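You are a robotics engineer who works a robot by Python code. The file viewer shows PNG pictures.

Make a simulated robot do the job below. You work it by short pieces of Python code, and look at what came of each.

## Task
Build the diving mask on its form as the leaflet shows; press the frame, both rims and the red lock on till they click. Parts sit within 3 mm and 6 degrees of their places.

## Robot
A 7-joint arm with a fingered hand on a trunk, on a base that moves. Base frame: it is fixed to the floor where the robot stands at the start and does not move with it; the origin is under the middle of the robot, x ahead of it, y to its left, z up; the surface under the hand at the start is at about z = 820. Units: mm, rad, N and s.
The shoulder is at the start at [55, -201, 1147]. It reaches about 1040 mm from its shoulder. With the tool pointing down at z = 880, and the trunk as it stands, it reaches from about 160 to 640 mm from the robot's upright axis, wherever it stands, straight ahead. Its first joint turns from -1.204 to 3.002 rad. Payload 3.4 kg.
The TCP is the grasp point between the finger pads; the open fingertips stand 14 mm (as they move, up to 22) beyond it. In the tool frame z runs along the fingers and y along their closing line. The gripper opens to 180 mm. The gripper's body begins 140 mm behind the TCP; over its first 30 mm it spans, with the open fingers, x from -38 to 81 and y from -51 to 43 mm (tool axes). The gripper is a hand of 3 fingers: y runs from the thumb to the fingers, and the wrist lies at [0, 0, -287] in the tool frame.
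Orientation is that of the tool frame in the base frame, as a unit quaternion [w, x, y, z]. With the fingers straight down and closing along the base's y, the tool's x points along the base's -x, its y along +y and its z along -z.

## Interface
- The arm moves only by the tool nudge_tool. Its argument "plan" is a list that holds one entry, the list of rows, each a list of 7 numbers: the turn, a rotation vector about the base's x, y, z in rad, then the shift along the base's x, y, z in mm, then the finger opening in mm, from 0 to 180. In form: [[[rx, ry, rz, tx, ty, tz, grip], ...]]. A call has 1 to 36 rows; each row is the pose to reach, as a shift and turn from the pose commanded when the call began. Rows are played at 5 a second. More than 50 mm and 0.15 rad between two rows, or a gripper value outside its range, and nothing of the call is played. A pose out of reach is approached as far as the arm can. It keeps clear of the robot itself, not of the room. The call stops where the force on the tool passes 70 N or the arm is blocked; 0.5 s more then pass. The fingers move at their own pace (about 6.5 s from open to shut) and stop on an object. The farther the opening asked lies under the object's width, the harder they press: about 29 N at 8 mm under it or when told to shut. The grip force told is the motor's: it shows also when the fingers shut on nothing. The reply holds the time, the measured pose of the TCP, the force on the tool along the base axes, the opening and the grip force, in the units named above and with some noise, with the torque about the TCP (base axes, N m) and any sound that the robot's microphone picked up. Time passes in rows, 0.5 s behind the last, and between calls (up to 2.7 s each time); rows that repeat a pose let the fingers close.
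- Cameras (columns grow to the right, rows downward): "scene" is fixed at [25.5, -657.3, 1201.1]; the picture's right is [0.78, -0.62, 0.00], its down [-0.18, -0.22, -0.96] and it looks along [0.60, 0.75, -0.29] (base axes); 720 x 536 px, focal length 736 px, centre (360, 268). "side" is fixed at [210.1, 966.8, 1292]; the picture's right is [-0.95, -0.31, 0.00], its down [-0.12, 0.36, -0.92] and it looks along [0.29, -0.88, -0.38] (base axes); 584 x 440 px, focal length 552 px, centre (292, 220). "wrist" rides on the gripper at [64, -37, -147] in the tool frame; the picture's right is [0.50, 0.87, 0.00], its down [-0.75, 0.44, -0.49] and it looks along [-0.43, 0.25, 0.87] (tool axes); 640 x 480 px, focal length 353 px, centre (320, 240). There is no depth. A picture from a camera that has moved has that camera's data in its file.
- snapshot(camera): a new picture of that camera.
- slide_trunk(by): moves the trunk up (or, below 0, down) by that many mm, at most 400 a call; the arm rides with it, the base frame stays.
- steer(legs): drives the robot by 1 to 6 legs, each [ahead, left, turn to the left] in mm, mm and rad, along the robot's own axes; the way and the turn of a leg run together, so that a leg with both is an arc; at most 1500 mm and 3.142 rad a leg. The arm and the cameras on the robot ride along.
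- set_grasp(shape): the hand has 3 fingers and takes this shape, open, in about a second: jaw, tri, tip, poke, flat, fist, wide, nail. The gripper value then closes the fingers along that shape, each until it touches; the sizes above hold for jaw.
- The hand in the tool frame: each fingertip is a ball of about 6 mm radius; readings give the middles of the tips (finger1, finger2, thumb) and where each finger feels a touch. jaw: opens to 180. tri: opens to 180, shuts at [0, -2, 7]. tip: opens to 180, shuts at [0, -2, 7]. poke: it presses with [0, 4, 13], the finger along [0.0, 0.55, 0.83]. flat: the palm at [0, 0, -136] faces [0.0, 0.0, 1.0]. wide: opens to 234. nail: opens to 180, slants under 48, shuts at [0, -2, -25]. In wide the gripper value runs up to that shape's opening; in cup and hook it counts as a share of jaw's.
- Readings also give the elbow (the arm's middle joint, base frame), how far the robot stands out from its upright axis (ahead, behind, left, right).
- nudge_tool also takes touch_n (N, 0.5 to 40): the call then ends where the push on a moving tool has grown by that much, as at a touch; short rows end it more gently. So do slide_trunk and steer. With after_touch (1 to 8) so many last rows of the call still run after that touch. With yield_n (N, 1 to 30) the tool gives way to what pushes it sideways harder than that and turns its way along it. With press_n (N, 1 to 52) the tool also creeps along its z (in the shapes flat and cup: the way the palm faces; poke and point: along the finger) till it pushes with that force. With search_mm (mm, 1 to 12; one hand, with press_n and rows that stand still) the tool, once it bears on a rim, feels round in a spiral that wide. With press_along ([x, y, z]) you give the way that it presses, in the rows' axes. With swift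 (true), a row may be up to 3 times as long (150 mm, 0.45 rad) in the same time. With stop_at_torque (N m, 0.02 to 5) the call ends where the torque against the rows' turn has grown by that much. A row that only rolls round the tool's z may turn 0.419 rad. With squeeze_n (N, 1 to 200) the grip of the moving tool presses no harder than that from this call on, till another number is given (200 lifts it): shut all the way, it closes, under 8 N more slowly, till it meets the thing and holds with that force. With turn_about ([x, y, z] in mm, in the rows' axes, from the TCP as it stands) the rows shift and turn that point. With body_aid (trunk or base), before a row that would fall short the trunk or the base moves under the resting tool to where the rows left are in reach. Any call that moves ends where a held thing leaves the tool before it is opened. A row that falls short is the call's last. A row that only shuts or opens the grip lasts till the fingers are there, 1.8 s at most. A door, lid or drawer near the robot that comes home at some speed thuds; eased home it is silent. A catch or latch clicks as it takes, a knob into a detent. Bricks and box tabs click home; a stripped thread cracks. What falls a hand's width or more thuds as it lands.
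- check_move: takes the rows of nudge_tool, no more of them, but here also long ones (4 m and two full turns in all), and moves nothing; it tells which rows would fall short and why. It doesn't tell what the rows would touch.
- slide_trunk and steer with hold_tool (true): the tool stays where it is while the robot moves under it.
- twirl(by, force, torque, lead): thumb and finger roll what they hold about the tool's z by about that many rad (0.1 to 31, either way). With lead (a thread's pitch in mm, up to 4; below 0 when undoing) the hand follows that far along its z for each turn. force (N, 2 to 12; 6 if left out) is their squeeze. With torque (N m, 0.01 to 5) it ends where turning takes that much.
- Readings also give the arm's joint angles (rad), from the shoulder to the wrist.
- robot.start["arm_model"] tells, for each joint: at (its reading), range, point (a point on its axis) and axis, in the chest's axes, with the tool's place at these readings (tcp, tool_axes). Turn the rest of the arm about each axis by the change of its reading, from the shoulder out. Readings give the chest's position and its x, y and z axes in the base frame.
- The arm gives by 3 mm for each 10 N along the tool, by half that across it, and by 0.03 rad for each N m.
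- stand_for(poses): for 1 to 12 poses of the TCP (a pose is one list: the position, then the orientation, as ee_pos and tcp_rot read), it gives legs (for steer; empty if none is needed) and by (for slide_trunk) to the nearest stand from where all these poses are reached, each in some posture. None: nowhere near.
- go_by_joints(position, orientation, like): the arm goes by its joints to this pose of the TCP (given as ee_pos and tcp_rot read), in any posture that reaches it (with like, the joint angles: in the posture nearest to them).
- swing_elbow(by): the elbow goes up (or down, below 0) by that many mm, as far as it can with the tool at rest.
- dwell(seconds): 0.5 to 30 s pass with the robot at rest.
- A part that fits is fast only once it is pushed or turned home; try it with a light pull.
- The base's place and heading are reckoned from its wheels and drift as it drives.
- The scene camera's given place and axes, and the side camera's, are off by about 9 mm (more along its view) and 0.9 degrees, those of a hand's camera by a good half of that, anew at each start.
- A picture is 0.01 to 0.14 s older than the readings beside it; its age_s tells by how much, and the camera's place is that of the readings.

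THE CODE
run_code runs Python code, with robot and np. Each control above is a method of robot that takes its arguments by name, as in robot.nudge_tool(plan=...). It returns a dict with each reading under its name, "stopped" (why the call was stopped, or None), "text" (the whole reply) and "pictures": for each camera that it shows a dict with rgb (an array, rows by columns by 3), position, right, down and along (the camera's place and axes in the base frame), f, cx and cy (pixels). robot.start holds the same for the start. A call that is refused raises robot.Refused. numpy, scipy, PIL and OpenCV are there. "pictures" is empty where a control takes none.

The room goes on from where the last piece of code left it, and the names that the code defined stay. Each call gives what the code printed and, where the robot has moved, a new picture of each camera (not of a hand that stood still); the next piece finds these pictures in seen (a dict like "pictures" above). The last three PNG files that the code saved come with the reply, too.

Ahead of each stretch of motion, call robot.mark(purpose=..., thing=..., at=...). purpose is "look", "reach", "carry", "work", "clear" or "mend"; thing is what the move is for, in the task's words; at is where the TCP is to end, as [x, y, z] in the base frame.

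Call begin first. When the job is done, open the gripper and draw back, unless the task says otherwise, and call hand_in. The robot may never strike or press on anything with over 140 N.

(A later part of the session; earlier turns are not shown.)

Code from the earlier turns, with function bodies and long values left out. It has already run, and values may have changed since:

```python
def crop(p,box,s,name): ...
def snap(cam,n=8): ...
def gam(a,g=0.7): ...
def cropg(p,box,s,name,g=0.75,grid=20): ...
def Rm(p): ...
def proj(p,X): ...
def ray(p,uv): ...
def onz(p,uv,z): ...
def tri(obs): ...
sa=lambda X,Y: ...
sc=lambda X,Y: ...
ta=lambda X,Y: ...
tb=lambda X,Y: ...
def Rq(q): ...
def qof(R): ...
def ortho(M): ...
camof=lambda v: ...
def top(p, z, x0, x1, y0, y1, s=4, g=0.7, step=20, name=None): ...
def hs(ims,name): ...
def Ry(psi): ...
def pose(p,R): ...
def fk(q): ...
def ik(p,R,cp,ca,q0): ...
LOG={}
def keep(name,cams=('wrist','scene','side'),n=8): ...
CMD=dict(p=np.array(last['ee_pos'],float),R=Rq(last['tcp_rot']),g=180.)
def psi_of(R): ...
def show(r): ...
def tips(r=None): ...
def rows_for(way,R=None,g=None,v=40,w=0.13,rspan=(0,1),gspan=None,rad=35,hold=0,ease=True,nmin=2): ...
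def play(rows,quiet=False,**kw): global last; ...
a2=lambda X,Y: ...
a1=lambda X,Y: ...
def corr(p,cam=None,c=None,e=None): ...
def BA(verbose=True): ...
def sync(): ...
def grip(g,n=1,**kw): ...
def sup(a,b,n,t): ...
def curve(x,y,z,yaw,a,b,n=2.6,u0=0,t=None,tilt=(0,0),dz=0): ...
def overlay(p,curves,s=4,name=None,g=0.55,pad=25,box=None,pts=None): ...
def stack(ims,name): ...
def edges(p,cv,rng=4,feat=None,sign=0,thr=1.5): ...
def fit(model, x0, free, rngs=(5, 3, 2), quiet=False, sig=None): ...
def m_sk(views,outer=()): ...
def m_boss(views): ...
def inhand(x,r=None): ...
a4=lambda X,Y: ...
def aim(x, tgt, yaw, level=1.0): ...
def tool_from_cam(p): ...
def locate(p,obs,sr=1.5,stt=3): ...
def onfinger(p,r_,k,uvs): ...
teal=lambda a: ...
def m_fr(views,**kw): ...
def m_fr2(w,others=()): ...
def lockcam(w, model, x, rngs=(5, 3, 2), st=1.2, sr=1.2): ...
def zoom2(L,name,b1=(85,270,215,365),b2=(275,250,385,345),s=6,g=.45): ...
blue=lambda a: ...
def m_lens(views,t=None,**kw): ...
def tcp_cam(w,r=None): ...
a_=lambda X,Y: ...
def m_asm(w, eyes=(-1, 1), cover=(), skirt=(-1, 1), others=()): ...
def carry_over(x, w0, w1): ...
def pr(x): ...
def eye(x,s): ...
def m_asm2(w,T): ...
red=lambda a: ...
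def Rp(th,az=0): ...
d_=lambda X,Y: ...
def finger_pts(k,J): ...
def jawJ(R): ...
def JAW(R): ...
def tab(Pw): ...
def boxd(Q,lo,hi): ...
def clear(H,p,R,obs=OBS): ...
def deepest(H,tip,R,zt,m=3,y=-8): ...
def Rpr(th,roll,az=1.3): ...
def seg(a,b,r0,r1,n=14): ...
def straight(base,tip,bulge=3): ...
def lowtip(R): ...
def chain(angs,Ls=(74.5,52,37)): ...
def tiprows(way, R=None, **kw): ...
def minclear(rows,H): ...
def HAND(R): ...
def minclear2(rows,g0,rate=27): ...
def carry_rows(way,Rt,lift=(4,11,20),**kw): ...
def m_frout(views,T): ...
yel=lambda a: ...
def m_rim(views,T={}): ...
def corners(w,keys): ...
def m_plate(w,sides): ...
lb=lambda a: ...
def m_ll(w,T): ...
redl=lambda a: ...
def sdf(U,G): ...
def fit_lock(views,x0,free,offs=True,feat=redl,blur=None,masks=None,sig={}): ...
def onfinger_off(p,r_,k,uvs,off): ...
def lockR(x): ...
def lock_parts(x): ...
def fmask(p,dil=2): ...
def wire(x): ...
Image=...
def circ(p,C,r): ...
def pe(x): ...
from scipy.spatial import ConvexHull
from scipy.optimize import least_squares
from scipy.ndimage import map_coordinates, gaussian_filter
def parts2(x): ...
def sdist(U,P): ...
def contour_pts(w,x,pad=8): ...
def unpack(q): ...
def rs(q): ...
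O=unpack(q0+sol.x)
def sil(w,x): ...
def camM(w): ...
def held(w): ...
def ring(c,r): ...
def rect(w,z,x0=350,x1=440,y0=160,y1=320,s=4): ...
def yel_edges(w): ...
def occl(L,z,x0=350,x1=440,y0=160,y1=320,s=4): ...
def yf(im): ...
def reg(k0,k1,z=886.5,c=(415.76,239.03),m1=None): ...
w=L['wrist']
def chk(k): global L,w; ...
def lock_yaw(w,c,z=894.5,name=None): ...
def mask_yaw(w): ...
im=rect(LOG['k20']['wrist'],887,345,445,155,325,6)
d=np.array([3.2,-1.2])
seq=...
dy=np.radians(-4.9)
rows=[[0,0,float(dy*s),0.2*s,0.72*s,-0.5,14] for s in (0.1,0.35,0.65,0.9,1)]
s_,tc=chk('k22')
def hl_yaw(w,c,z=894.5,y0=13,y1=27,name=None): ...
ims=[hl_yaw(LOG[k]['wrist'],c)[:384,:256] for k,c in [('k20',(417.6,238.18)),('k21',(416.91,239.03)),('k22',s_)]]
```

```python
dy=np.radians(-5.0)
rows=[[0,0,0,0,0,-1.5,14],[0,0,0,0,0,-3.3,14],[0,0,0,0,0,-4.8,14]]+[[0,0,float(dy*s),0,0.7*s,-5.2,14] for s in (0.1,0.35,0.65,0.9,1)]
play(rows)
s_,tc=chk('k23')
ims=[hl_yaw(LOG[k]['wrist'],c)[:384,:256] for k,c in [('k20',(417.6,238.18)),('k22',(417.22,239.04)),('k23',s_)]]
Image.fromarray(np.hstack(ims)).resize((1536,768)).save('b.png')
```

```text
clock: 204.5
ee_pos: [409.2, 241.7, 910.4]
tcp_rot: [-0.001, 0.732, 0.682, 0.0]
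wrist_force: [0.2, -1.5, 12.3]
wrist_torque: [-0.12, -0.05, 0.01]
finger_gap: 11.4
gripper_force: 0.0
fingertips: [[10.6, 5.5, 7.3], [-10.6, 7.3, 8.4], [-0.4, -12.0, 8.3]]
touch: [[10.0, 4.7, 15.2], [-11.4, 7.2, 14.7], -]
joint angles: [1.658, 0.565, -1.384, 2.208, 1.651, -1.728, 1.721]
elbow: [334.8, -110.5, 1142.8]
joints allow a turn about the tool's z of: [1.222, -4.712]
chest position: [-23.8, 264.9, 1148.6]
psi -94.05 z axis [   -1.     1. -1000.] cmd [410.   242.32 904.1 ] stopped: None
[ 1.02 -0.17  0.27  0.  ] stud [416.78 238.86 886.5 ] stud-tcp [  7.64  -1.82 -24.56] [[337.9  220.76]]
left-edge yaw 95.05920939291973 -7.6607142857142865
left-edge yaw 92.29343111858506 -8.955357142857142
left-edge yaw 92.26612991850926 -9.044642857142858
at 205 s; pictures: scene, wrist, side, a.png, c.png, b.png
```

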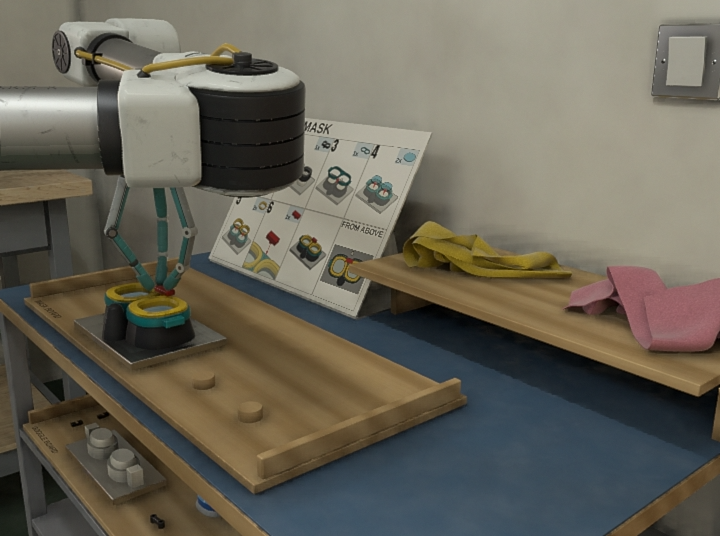

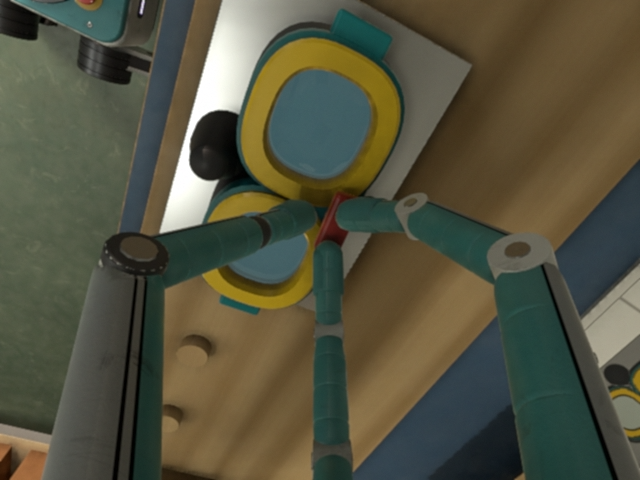

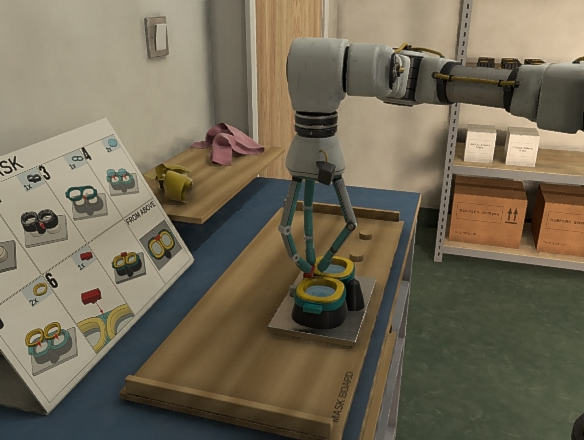

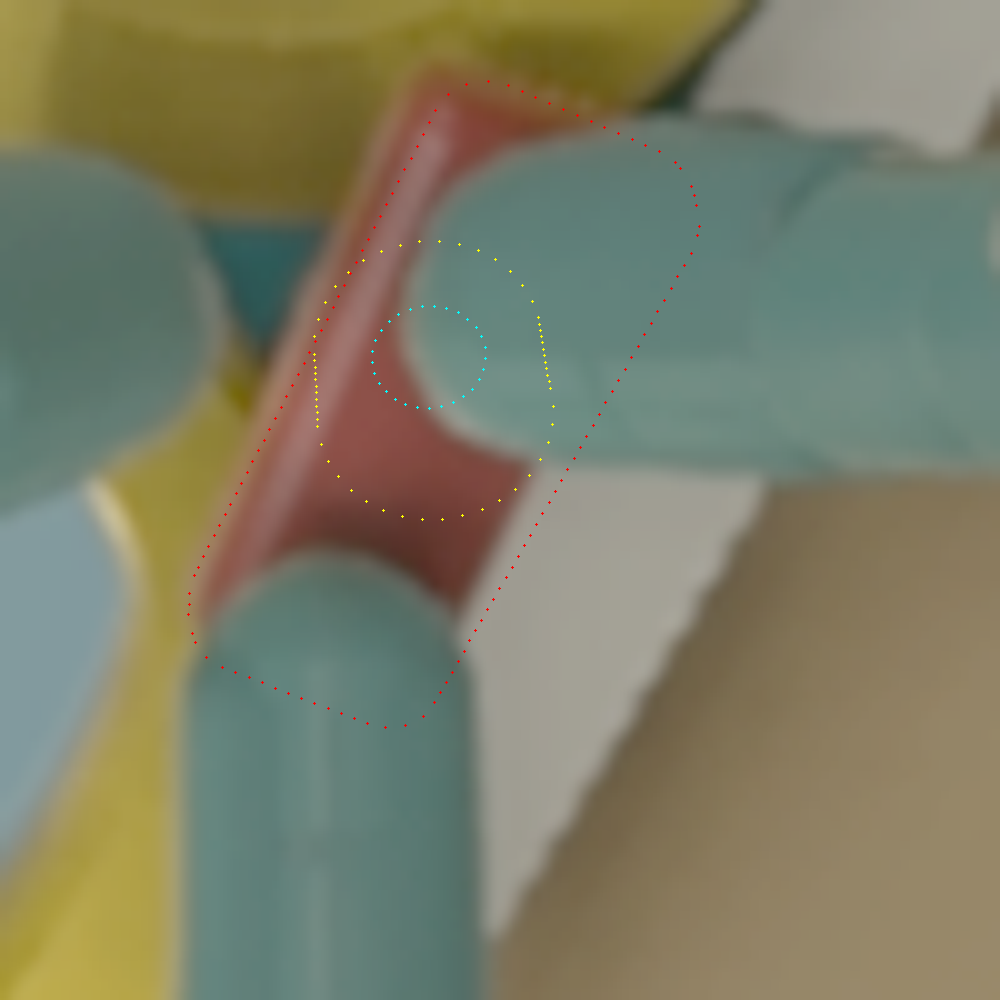

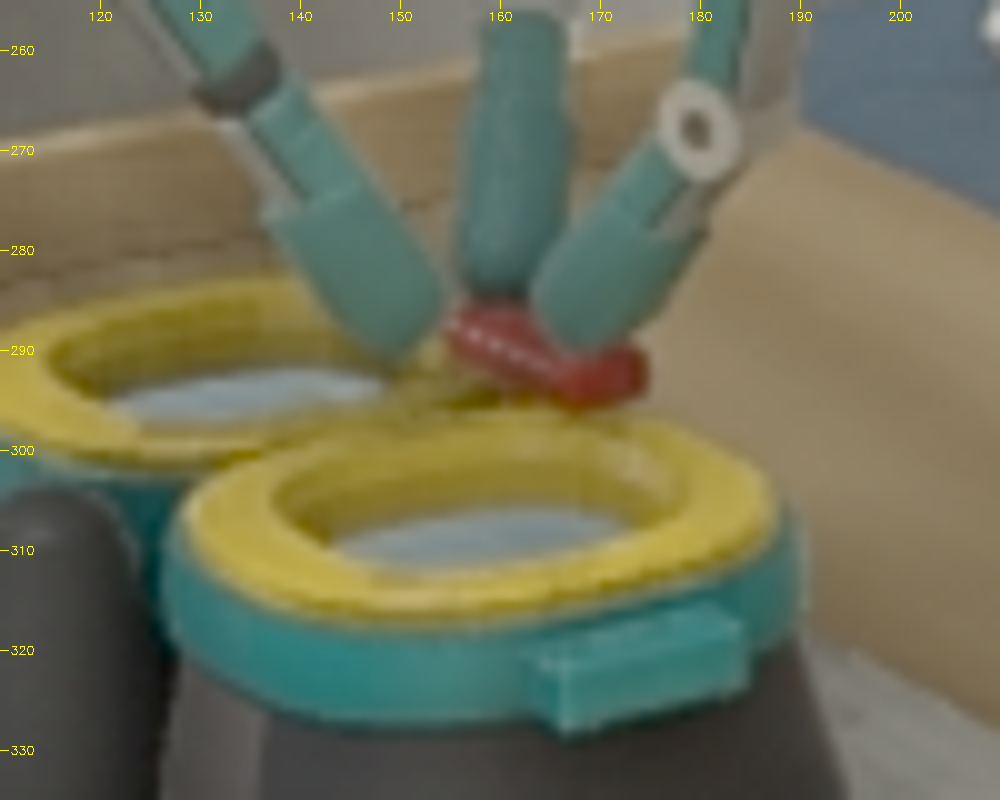

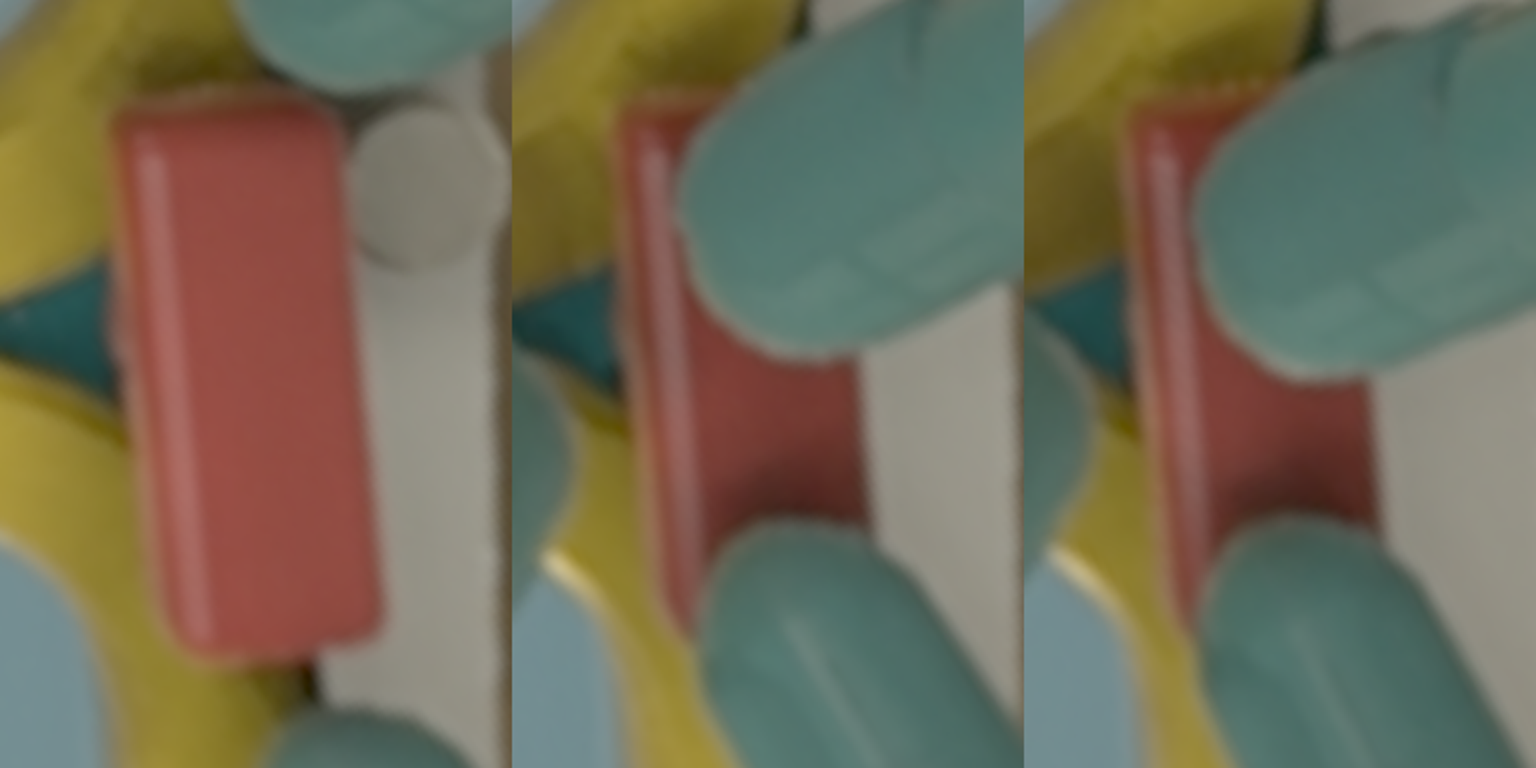

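```python
dy=np.radians(8.0)
robot.mark(purpose='clear',thing='red lock',at=[406.5,240.8,914.0])
seq=[(0,4,14),(0,8,14),(0.1,10,47),(0.3,10.5,47),(0.5,10.5,47),(0.7,10.5,47),(0.9,10.2,47),(1,10,47),(1,9.8,47)]
rows=[[0,0,float(dy*s),-3.5*s,-1.5*s,z,g] for s,z,g in seq]
play(rows)
s_,tc=chk('k24')
lock_yaw(w,s_,z=893.5,name='b.png')
```

```text
clock: 206.5
ee_pos: [404.8, 240.9, 915.7]
tcp_rot: [-0.001, 0.685, 0.729, -0.002]
wrist_force: [0.3, 0.3, 0.3]
wrist_torque: [0.04, 0.0, -0.03]
finger_gap: 46.6
gripper_force: 0.1
fingertips: [[26.3, 14.4, 9.1], [-25.6, 15.4, 6.4], [0.1, -30.0, 7.6]]
joint angles: [1.676, 0.572, -1.381, 2.224, 1.674, -1.726, 1.597]
elbow: [336.4, -114.5, 1151.0]
joints allow a turn about the tool's z of: [1.396, -4.538]
chest position: [-20.2, 264.2, 1148.3]
psi -86.44 z axis [   -4.    -2. -1000.] cmd [406.5  240.82 913.9 ] stopped: None
[ 0.69  0.21  0.39 -0.12] stud [416.45 239.23 886.5 ] stud-tcp [ 12.21  -0.25 -30.03] [[343.81 220.74]]
yaw L,R,highlight [95.7 94.2 95.3] x edges -8.33695652173913 6.331521739130434 y ends -17.0 17.375
at 207 s; pictures: scene, wrist, side, a.png, c.png, b.png
```

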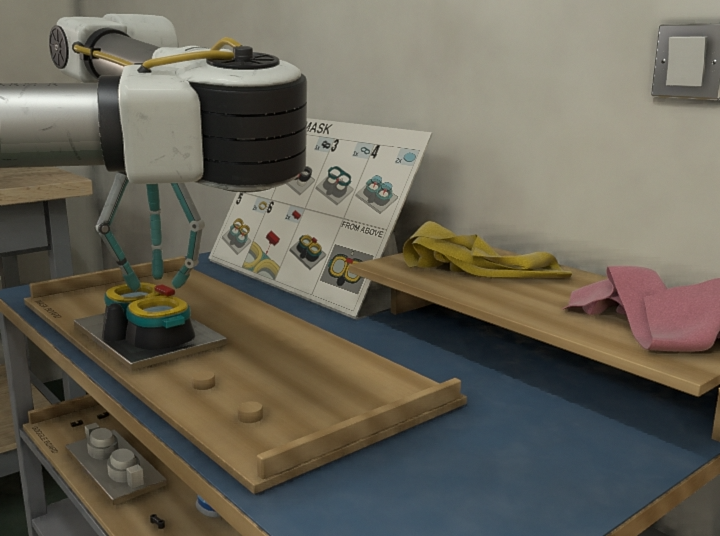

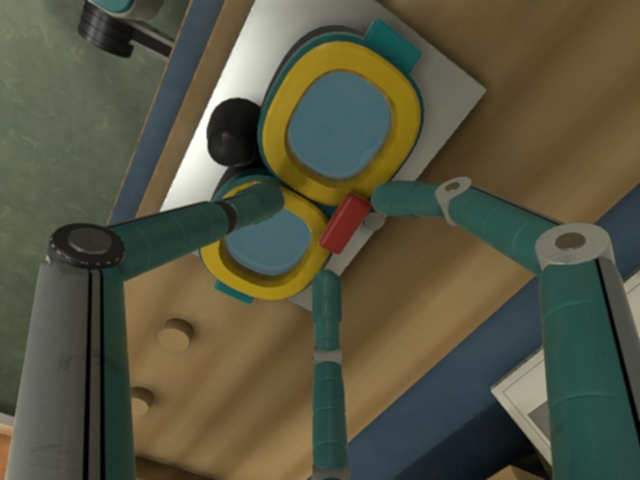

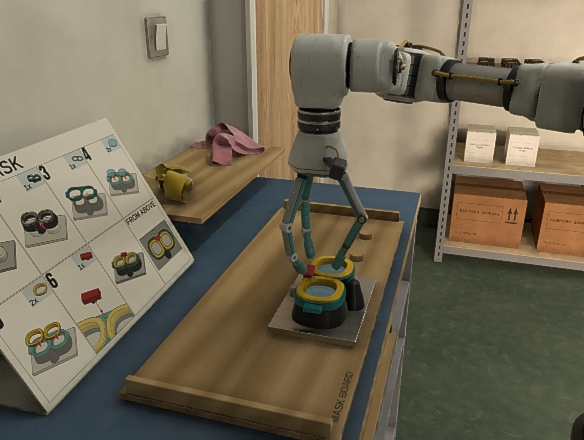

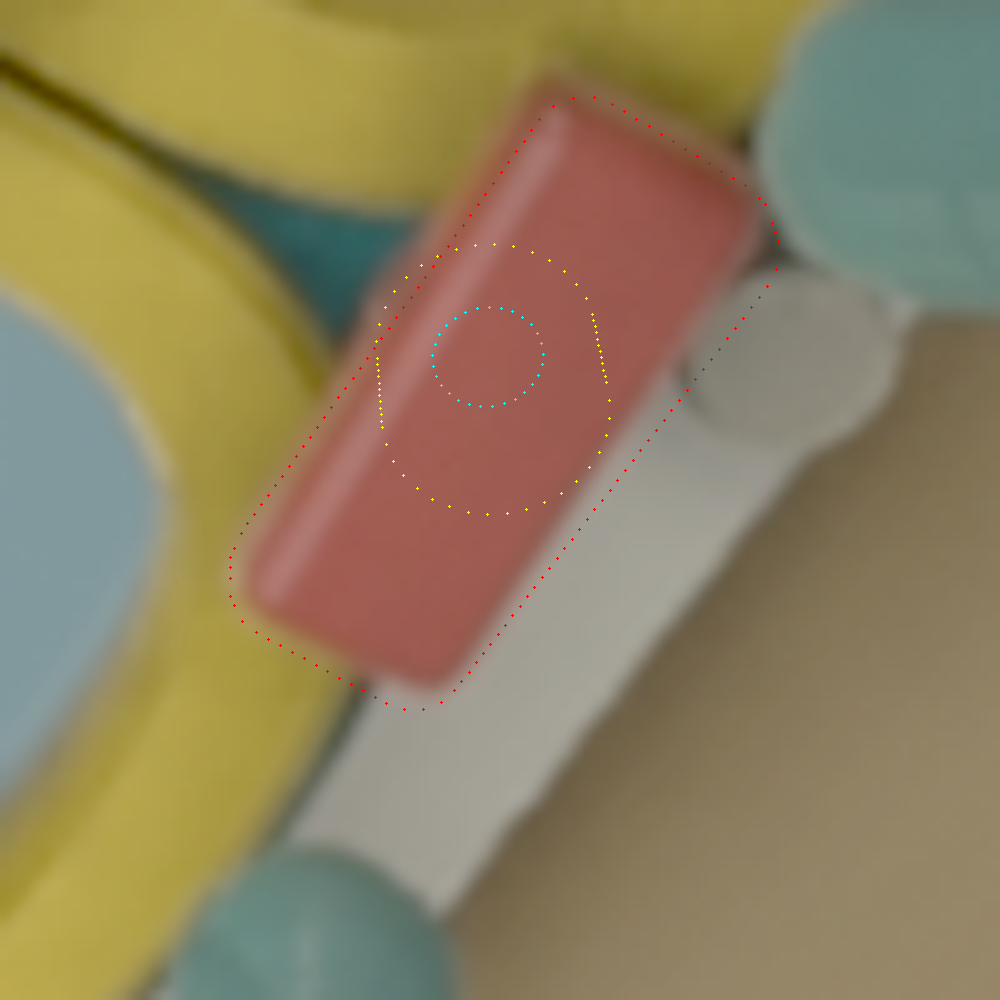

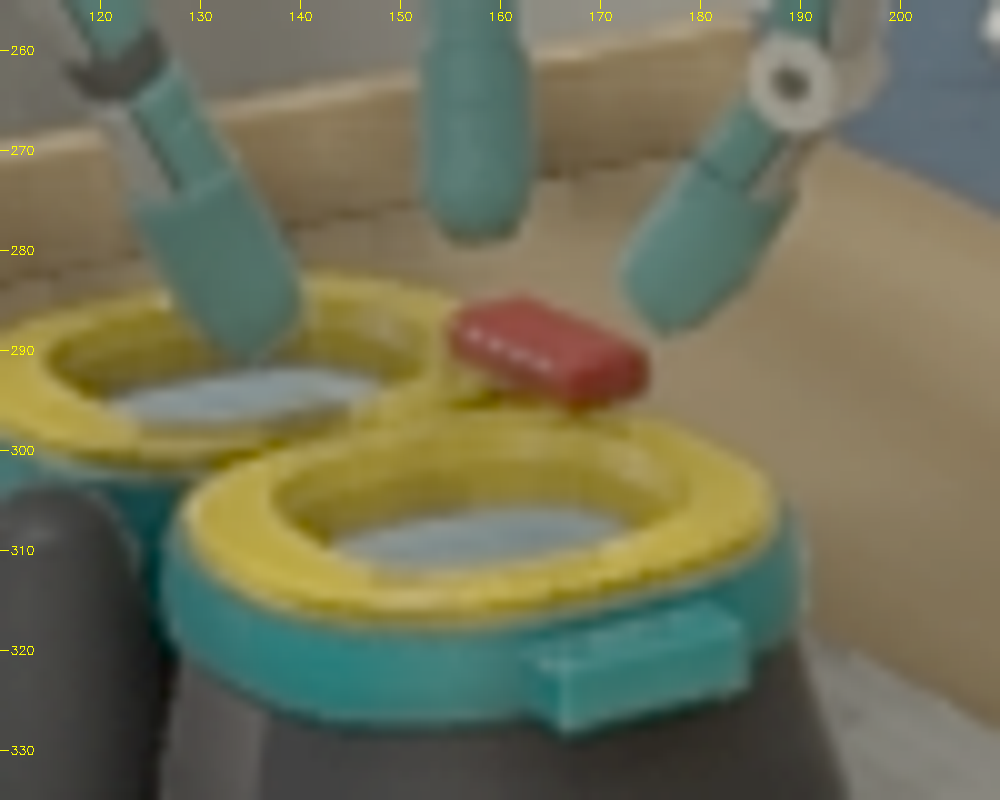

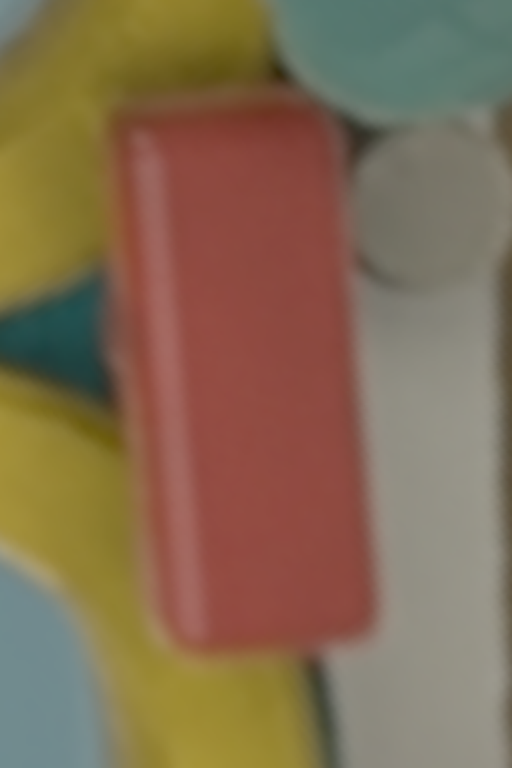

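```python
L=LOG['k24']
V={c:snap(c,24) for c in ('wrist','scene','side')}
def edge_pts(w,x,rng=3.0):
    wc=corr(w); U=proj(wc,parts2(x)[0]); h=ConvexHull(U).vertices; P=U[np.r_[h,h[0]]]
    seg=np.linalg.norm(np.diff(P,axis=0),axis=1); cs=np.r_[0,np.cumsum(seg)]
    tt=np.arange(0,cs[-1],0.8); Q=np.c_[np.interp(tt,cs,P[:,0]),np.interp(tt,cs,P[:,1])]
    T=np.roll(Q,-1,0)-np.roll(Q,1,0); N=np.c_[T[:,1],-T[:,0]]; N/=np.linalg.norm(N,axis=1)[:,None]
    N*=np.sign(((Q-Q.mean(0))*N).sum(1))[:,None]
    a=w['rgb'].astype(float); f=a[...,0]-a[...,1]; out=[]
    ts=np.arange(-rng,rng+.01,0.05)
    for p,n in zip(Q,N):
        pr=map_coordinates(f,[p[1]-0.5+ts*n[1],p[0]-0.5+ts*n[0]],order=1)
        hi,lo=pr[:12].mean(),pr[-12:].mean()
        if hi-lo<18: continue
        i=np.argmax(pr<(hi+lo)/2); out.append(p+ts[i]*n)
    return np.array(out)
X=dict(O['k14']); X.update(x=s_[0]-0.6,y=s_[1],z=891.2,yaw=95,pitch=0,roll=0)
def redc(w,x,r):
    u=proj(corr(w),np.array([[x['x'],x['y'],x['z']]]))[0]; a=w['rgb'].astype(float); f=a[...,0]-a[...,1]
    Y,Xx=np.nonzero(f>45); m=np.hypot(Xx-u[0],Y-u[1])<r
    return np.array([Xx[m].mean(),Y[m].mean()])+0.5-u
VV={}
for c,w_ in V.items():
    wc=dict(corr(w_)); o=redc(w_,X,45 if c=='wrist' else 14); print(c,o)
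    if c!='wrist': wc['cx']+=o[0]; wc['cy']+=o[1]
    else:
        pp=np.ravel(onz(wc,proj(wc,np.array([[X['x'],X['y'],X['z']]]))[0]+o,X['z'])); X.update(x=pp[0],y=pp[1])
    VV[c]=wc
for it in range(2):
    EP={c:edge_pts(w_,X,3.2 if c=='wrist' else 2.4) for c,w_ in VV.items()}
    def r_(q):
        x=dict(X)
        for n,v in zip(['x','y','yaw','pitch','roll'],q): x[n]+=v
        o={'wrist':np.zeros(2),'scene':q[5:7],'side':q[7:9]}
        return np.concatenate([sdist(proj(VV[c],parts2(x)[0])+o[c],EP[c])-q[9+i] for i,c in enumerate(VV)])
    sol=least_squares(r_,np.zeros(12),loss='soft_l1',f_scale=0.25)
    for n,v in zip(['x','y','yaw','pitch','roll'],sol.x): X[n]+=v
    for c,o in (('scene',sol.x[5:7]),('side',sol.x[7:9])): VV[c]['cx']+=o[0]; VV[c]['cy']+=o[1]
    print({n:round(float(X[n]),2) for n in ['x','y','yaw','pitch','roll']},np.round(sol.x[5:],2),'rms',np.sqrt(np.mean(sol.fun**2)))
# axis of the form plate and of the frame's lugs in the same wrist picture
im=rect(V['wrist'],842.7,425,465,150,330,4); f=gaussian_filter(im[...,2]/im[...,0],2); e=[]
for yy in np.r_[np.arange(172,222,2.),np.arange(285,318,2.)]:
    r=f[int((yy-150)*4)]; i=np.nonzero((r>0.76)&(r<1.1))[0]
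    if len(i): e.append((yy,425+i[-1]/4))
e=np.array(e); pf=np.polyfit(e[:,0],e[:,1],1); print('plate yaw',90-np.degrees(np.arctan(pf[0])),np.std(e[:,1]-np.polyval(pf,e[:,0])))
im=rect(V['wrist'],879,360,420,145,335,6); f=gaussian_filter(im[...,1]-im[...,0],2); o=[]
for yy in (157.5,320.5):
    r=f[int((yy-145)*6)]; i=np.nonzero(r>(r.max()+r.min())/2)[0]; o.append(360+(i[0]+i[-1])/12); print(yy,(i[-1]-i[0])/6)
print('lug yaw',90-np.degrees(np.arctan((o[1]-o[0])/163)),o)
overlay(VV['scene'],sil(VV['scene'],X)[:1],s=20,name='a.png',box=(145,275,185,305))
overlay(VV['side'],sil(VV['side'],X)[:1],s=20,name='b.png',box=(292,255,327,288))
```

```text
wrist [0.47 0.19]
scene [-0.59 -1.64]
side [ 0.5  -1.06]
{'x': 416.2, 'y': 239.15, 'yaw': 94.65, 'pitch': 1.0, 'roll': 1.07} [-0.08  0.31 -0.29  0.57 -0.24 -0.22 -0.72] rms 0.3196290085633893
{'x': 416.21, 'y': 239.11, 'yaw': 94.62, 'pitch': 1.2, 'roll': 1.02} [-0.02  0.1  -0.2   0.35 -0.26 -0.21 -0.69] rms 0.3101248225137398
plate yaw 92.51142788039127 2.2092548716734592
157.5 25.5
320.5 25.5
lug yaw 91.05440450352184 [np.float64(390.0833333333333), np.float64(387.0833333333333)]
at 207 s; pictures: a.png, b.png
```

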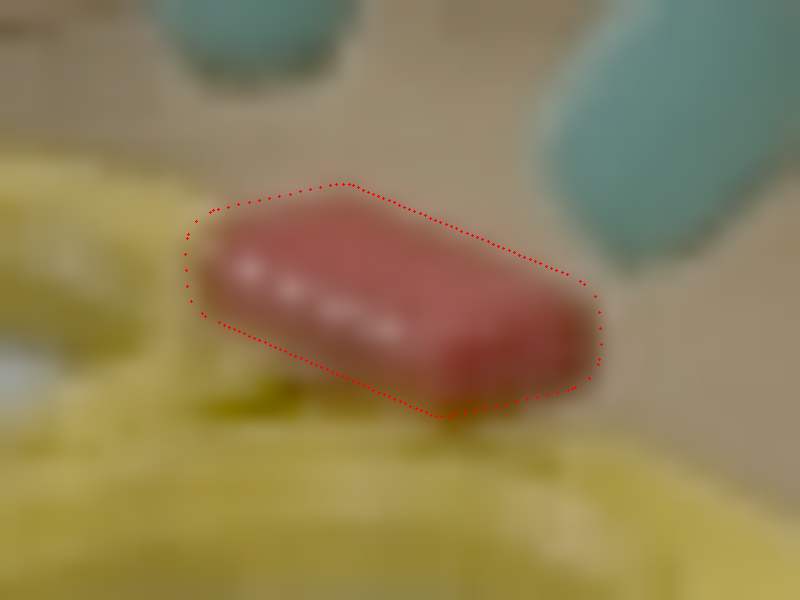

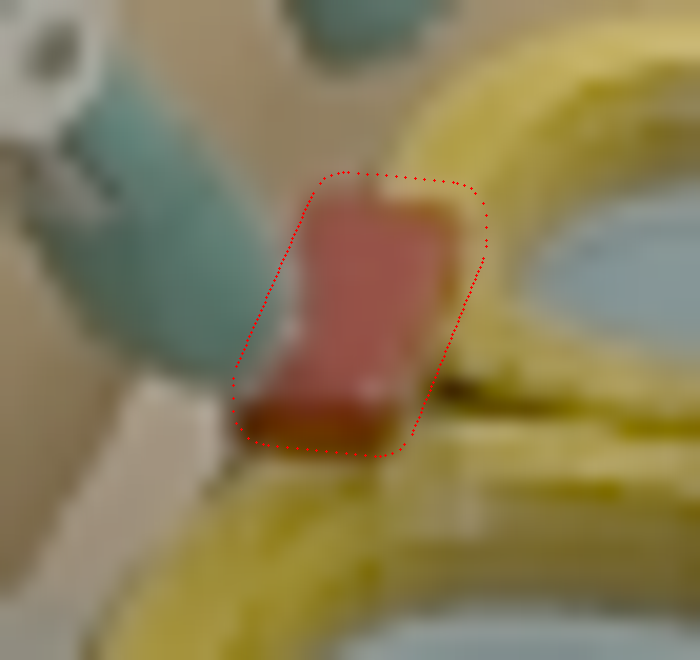

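```python
p0=CMD['p'].copy(); tgt=p0+[10,0,125]
rows=rows_for([p0+[0,0,30],tgt],R=CMD['R'],g=100,v=18,rad=15)
for r_ in rows: r_[6]=100
ck=robot.check_move(plan=[rows])['text']; print(len(rows),ck)
if 'every row' in ck:
    robot.mark(purpose='clear',thing='diving mask',at=[float(v) for v in tgt])
    play(rows)
    keep('z1'); L=LOG['z1']
    im=rect(L['wrist'],887,325,465,145,335,5); Image.fromarray((255*(np.clip(im,0,255)/255)**0.6).astype(np.uint8)[::-1]).save('a.png')
    cropg(L['side'],(260,235,385,350),8,'b.png',0.6,10)
    cropg(L['scene'],(70,265,230,375),7,'c.png',0.6,10)
```

```text
9 every row is in reach
fingertips at the last pose, as now bent (base frame): [[429.0, 267.0, 1032.0], [432.0, 215.0, 1033.0], [386.0, 238.0, 1032.0]]
clock: 208.8
ee_pos: [416.1, 239.6, 1039.6]
tcp_rot: [-0.001, 0.685, 0.729, -0.002]
wrist_force: [-1.1, -0.2, 0.0]
wrist_torque: [-0.02, 0.0, 0.03]
finger_gap: 101.0
gripper_force: 0.0
fingertips: [[48.8, 27.8, 8.0], [-48.7, 28.0, 6.5], [0.3, -55.5, 8.3]]
joint angles: [1.962, 0.545, -1.353, 2.072, 1.958, -1.766, 1.532]
elbow: [322.4, -104.0, 1250.4]
joints allow a turn about the tool's z of: [1.571, -4.538]
chest position: [-22.7, 265.3, 1150.5]
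psi -86.44 z axis [   -4.    -2. -1000.] cmd [ 416.5   240.82 1038.9 ] stopped: None
at 209 s; pictures: scene, wrist, side, a.png, b.png, c.png
```

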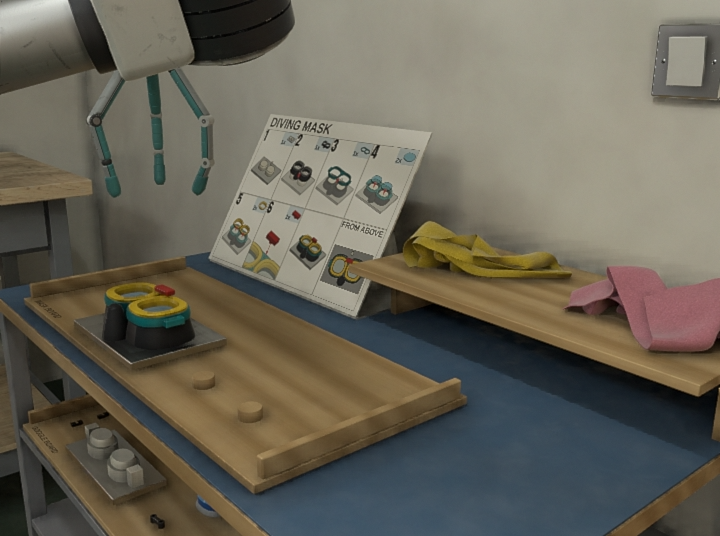

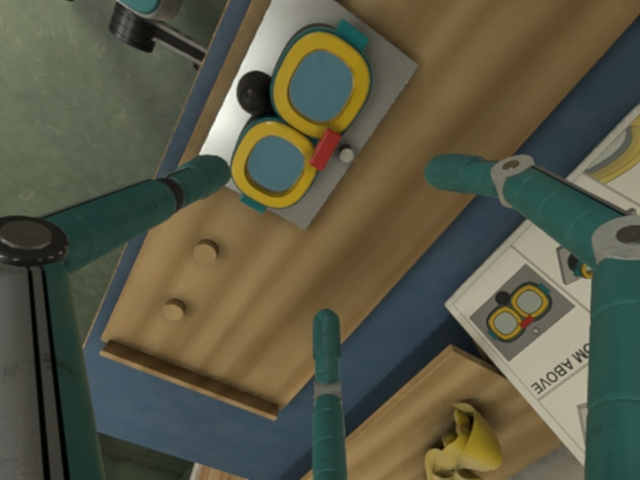

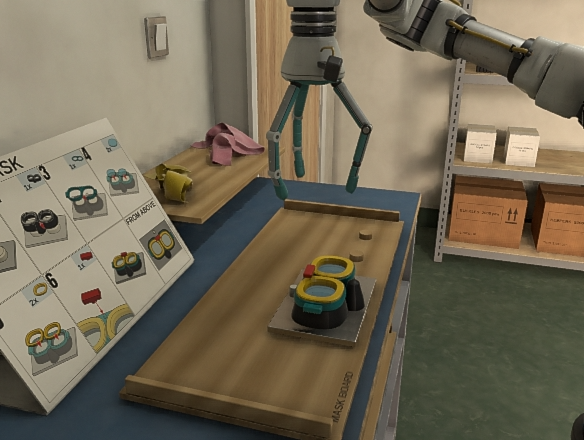

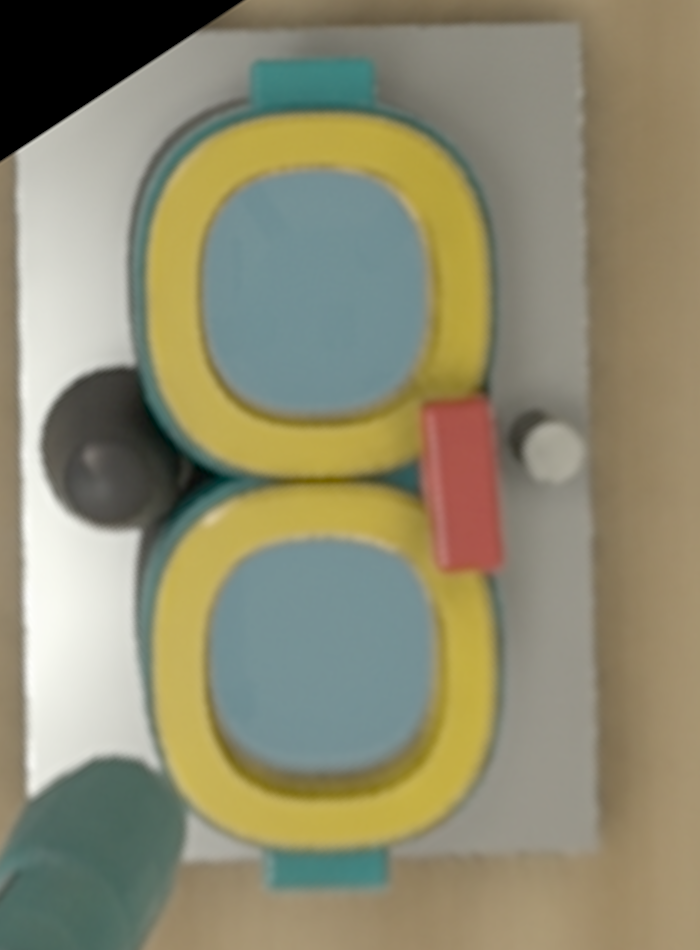

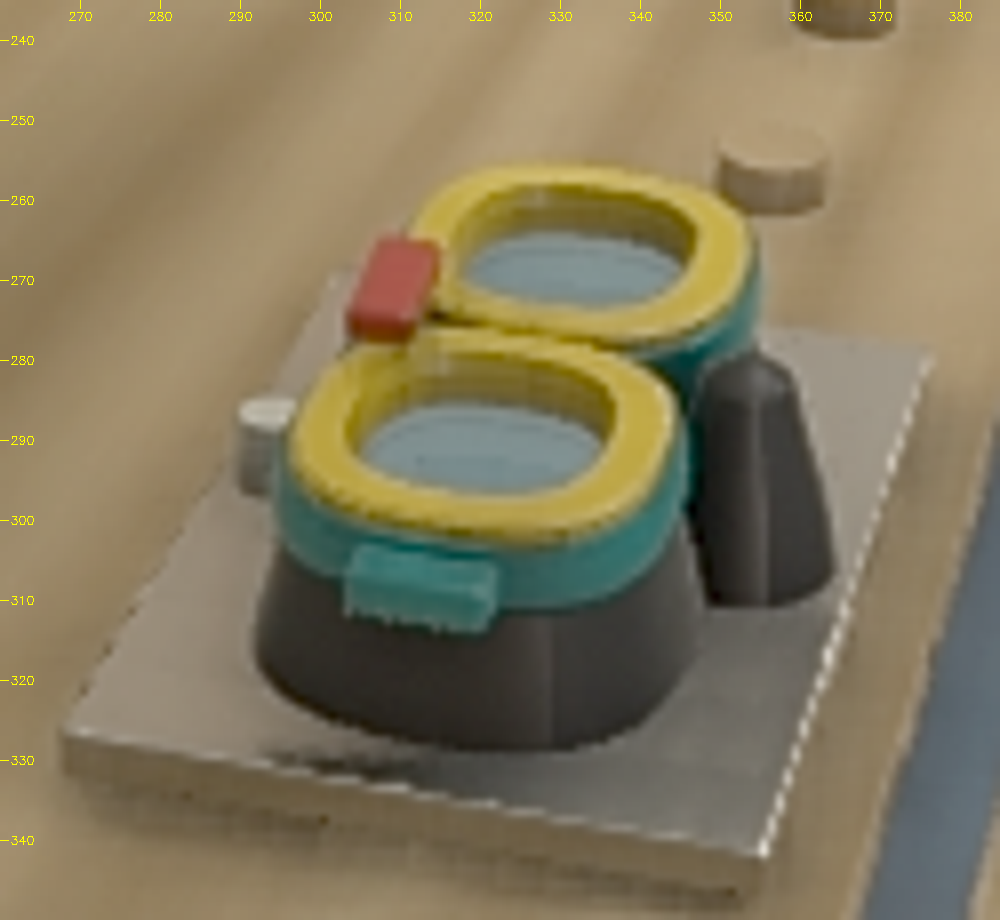

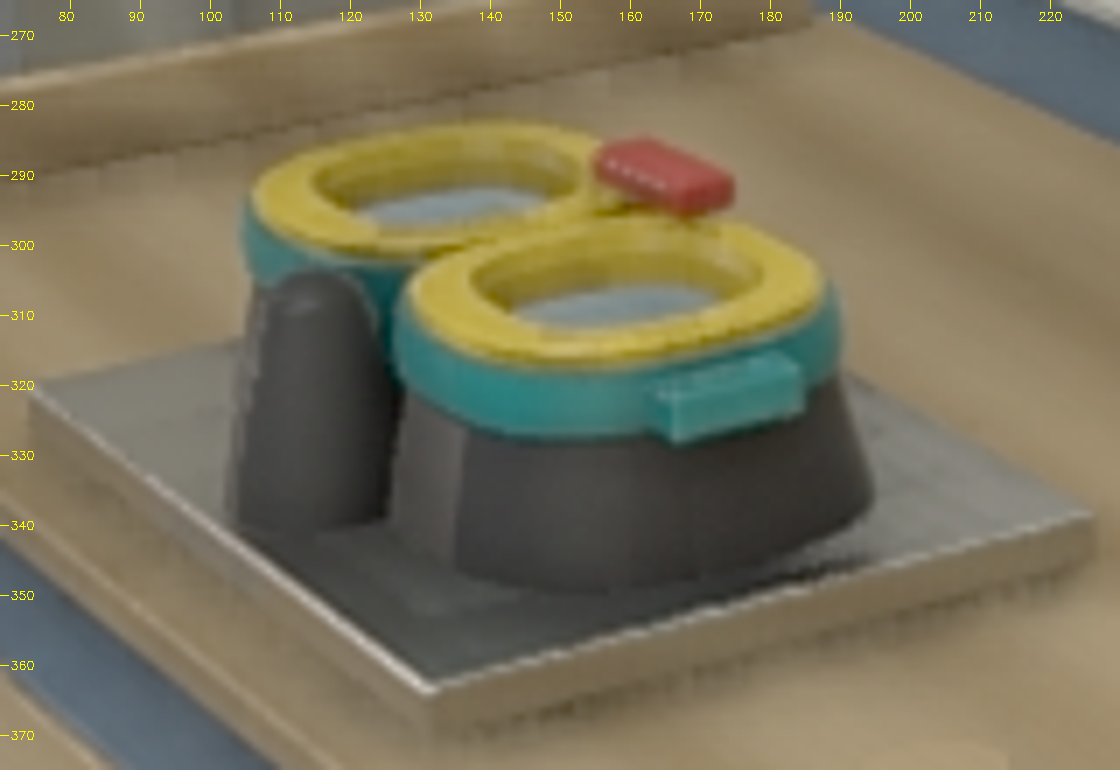

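Request:
hand_in()

```text
Handed in.
```

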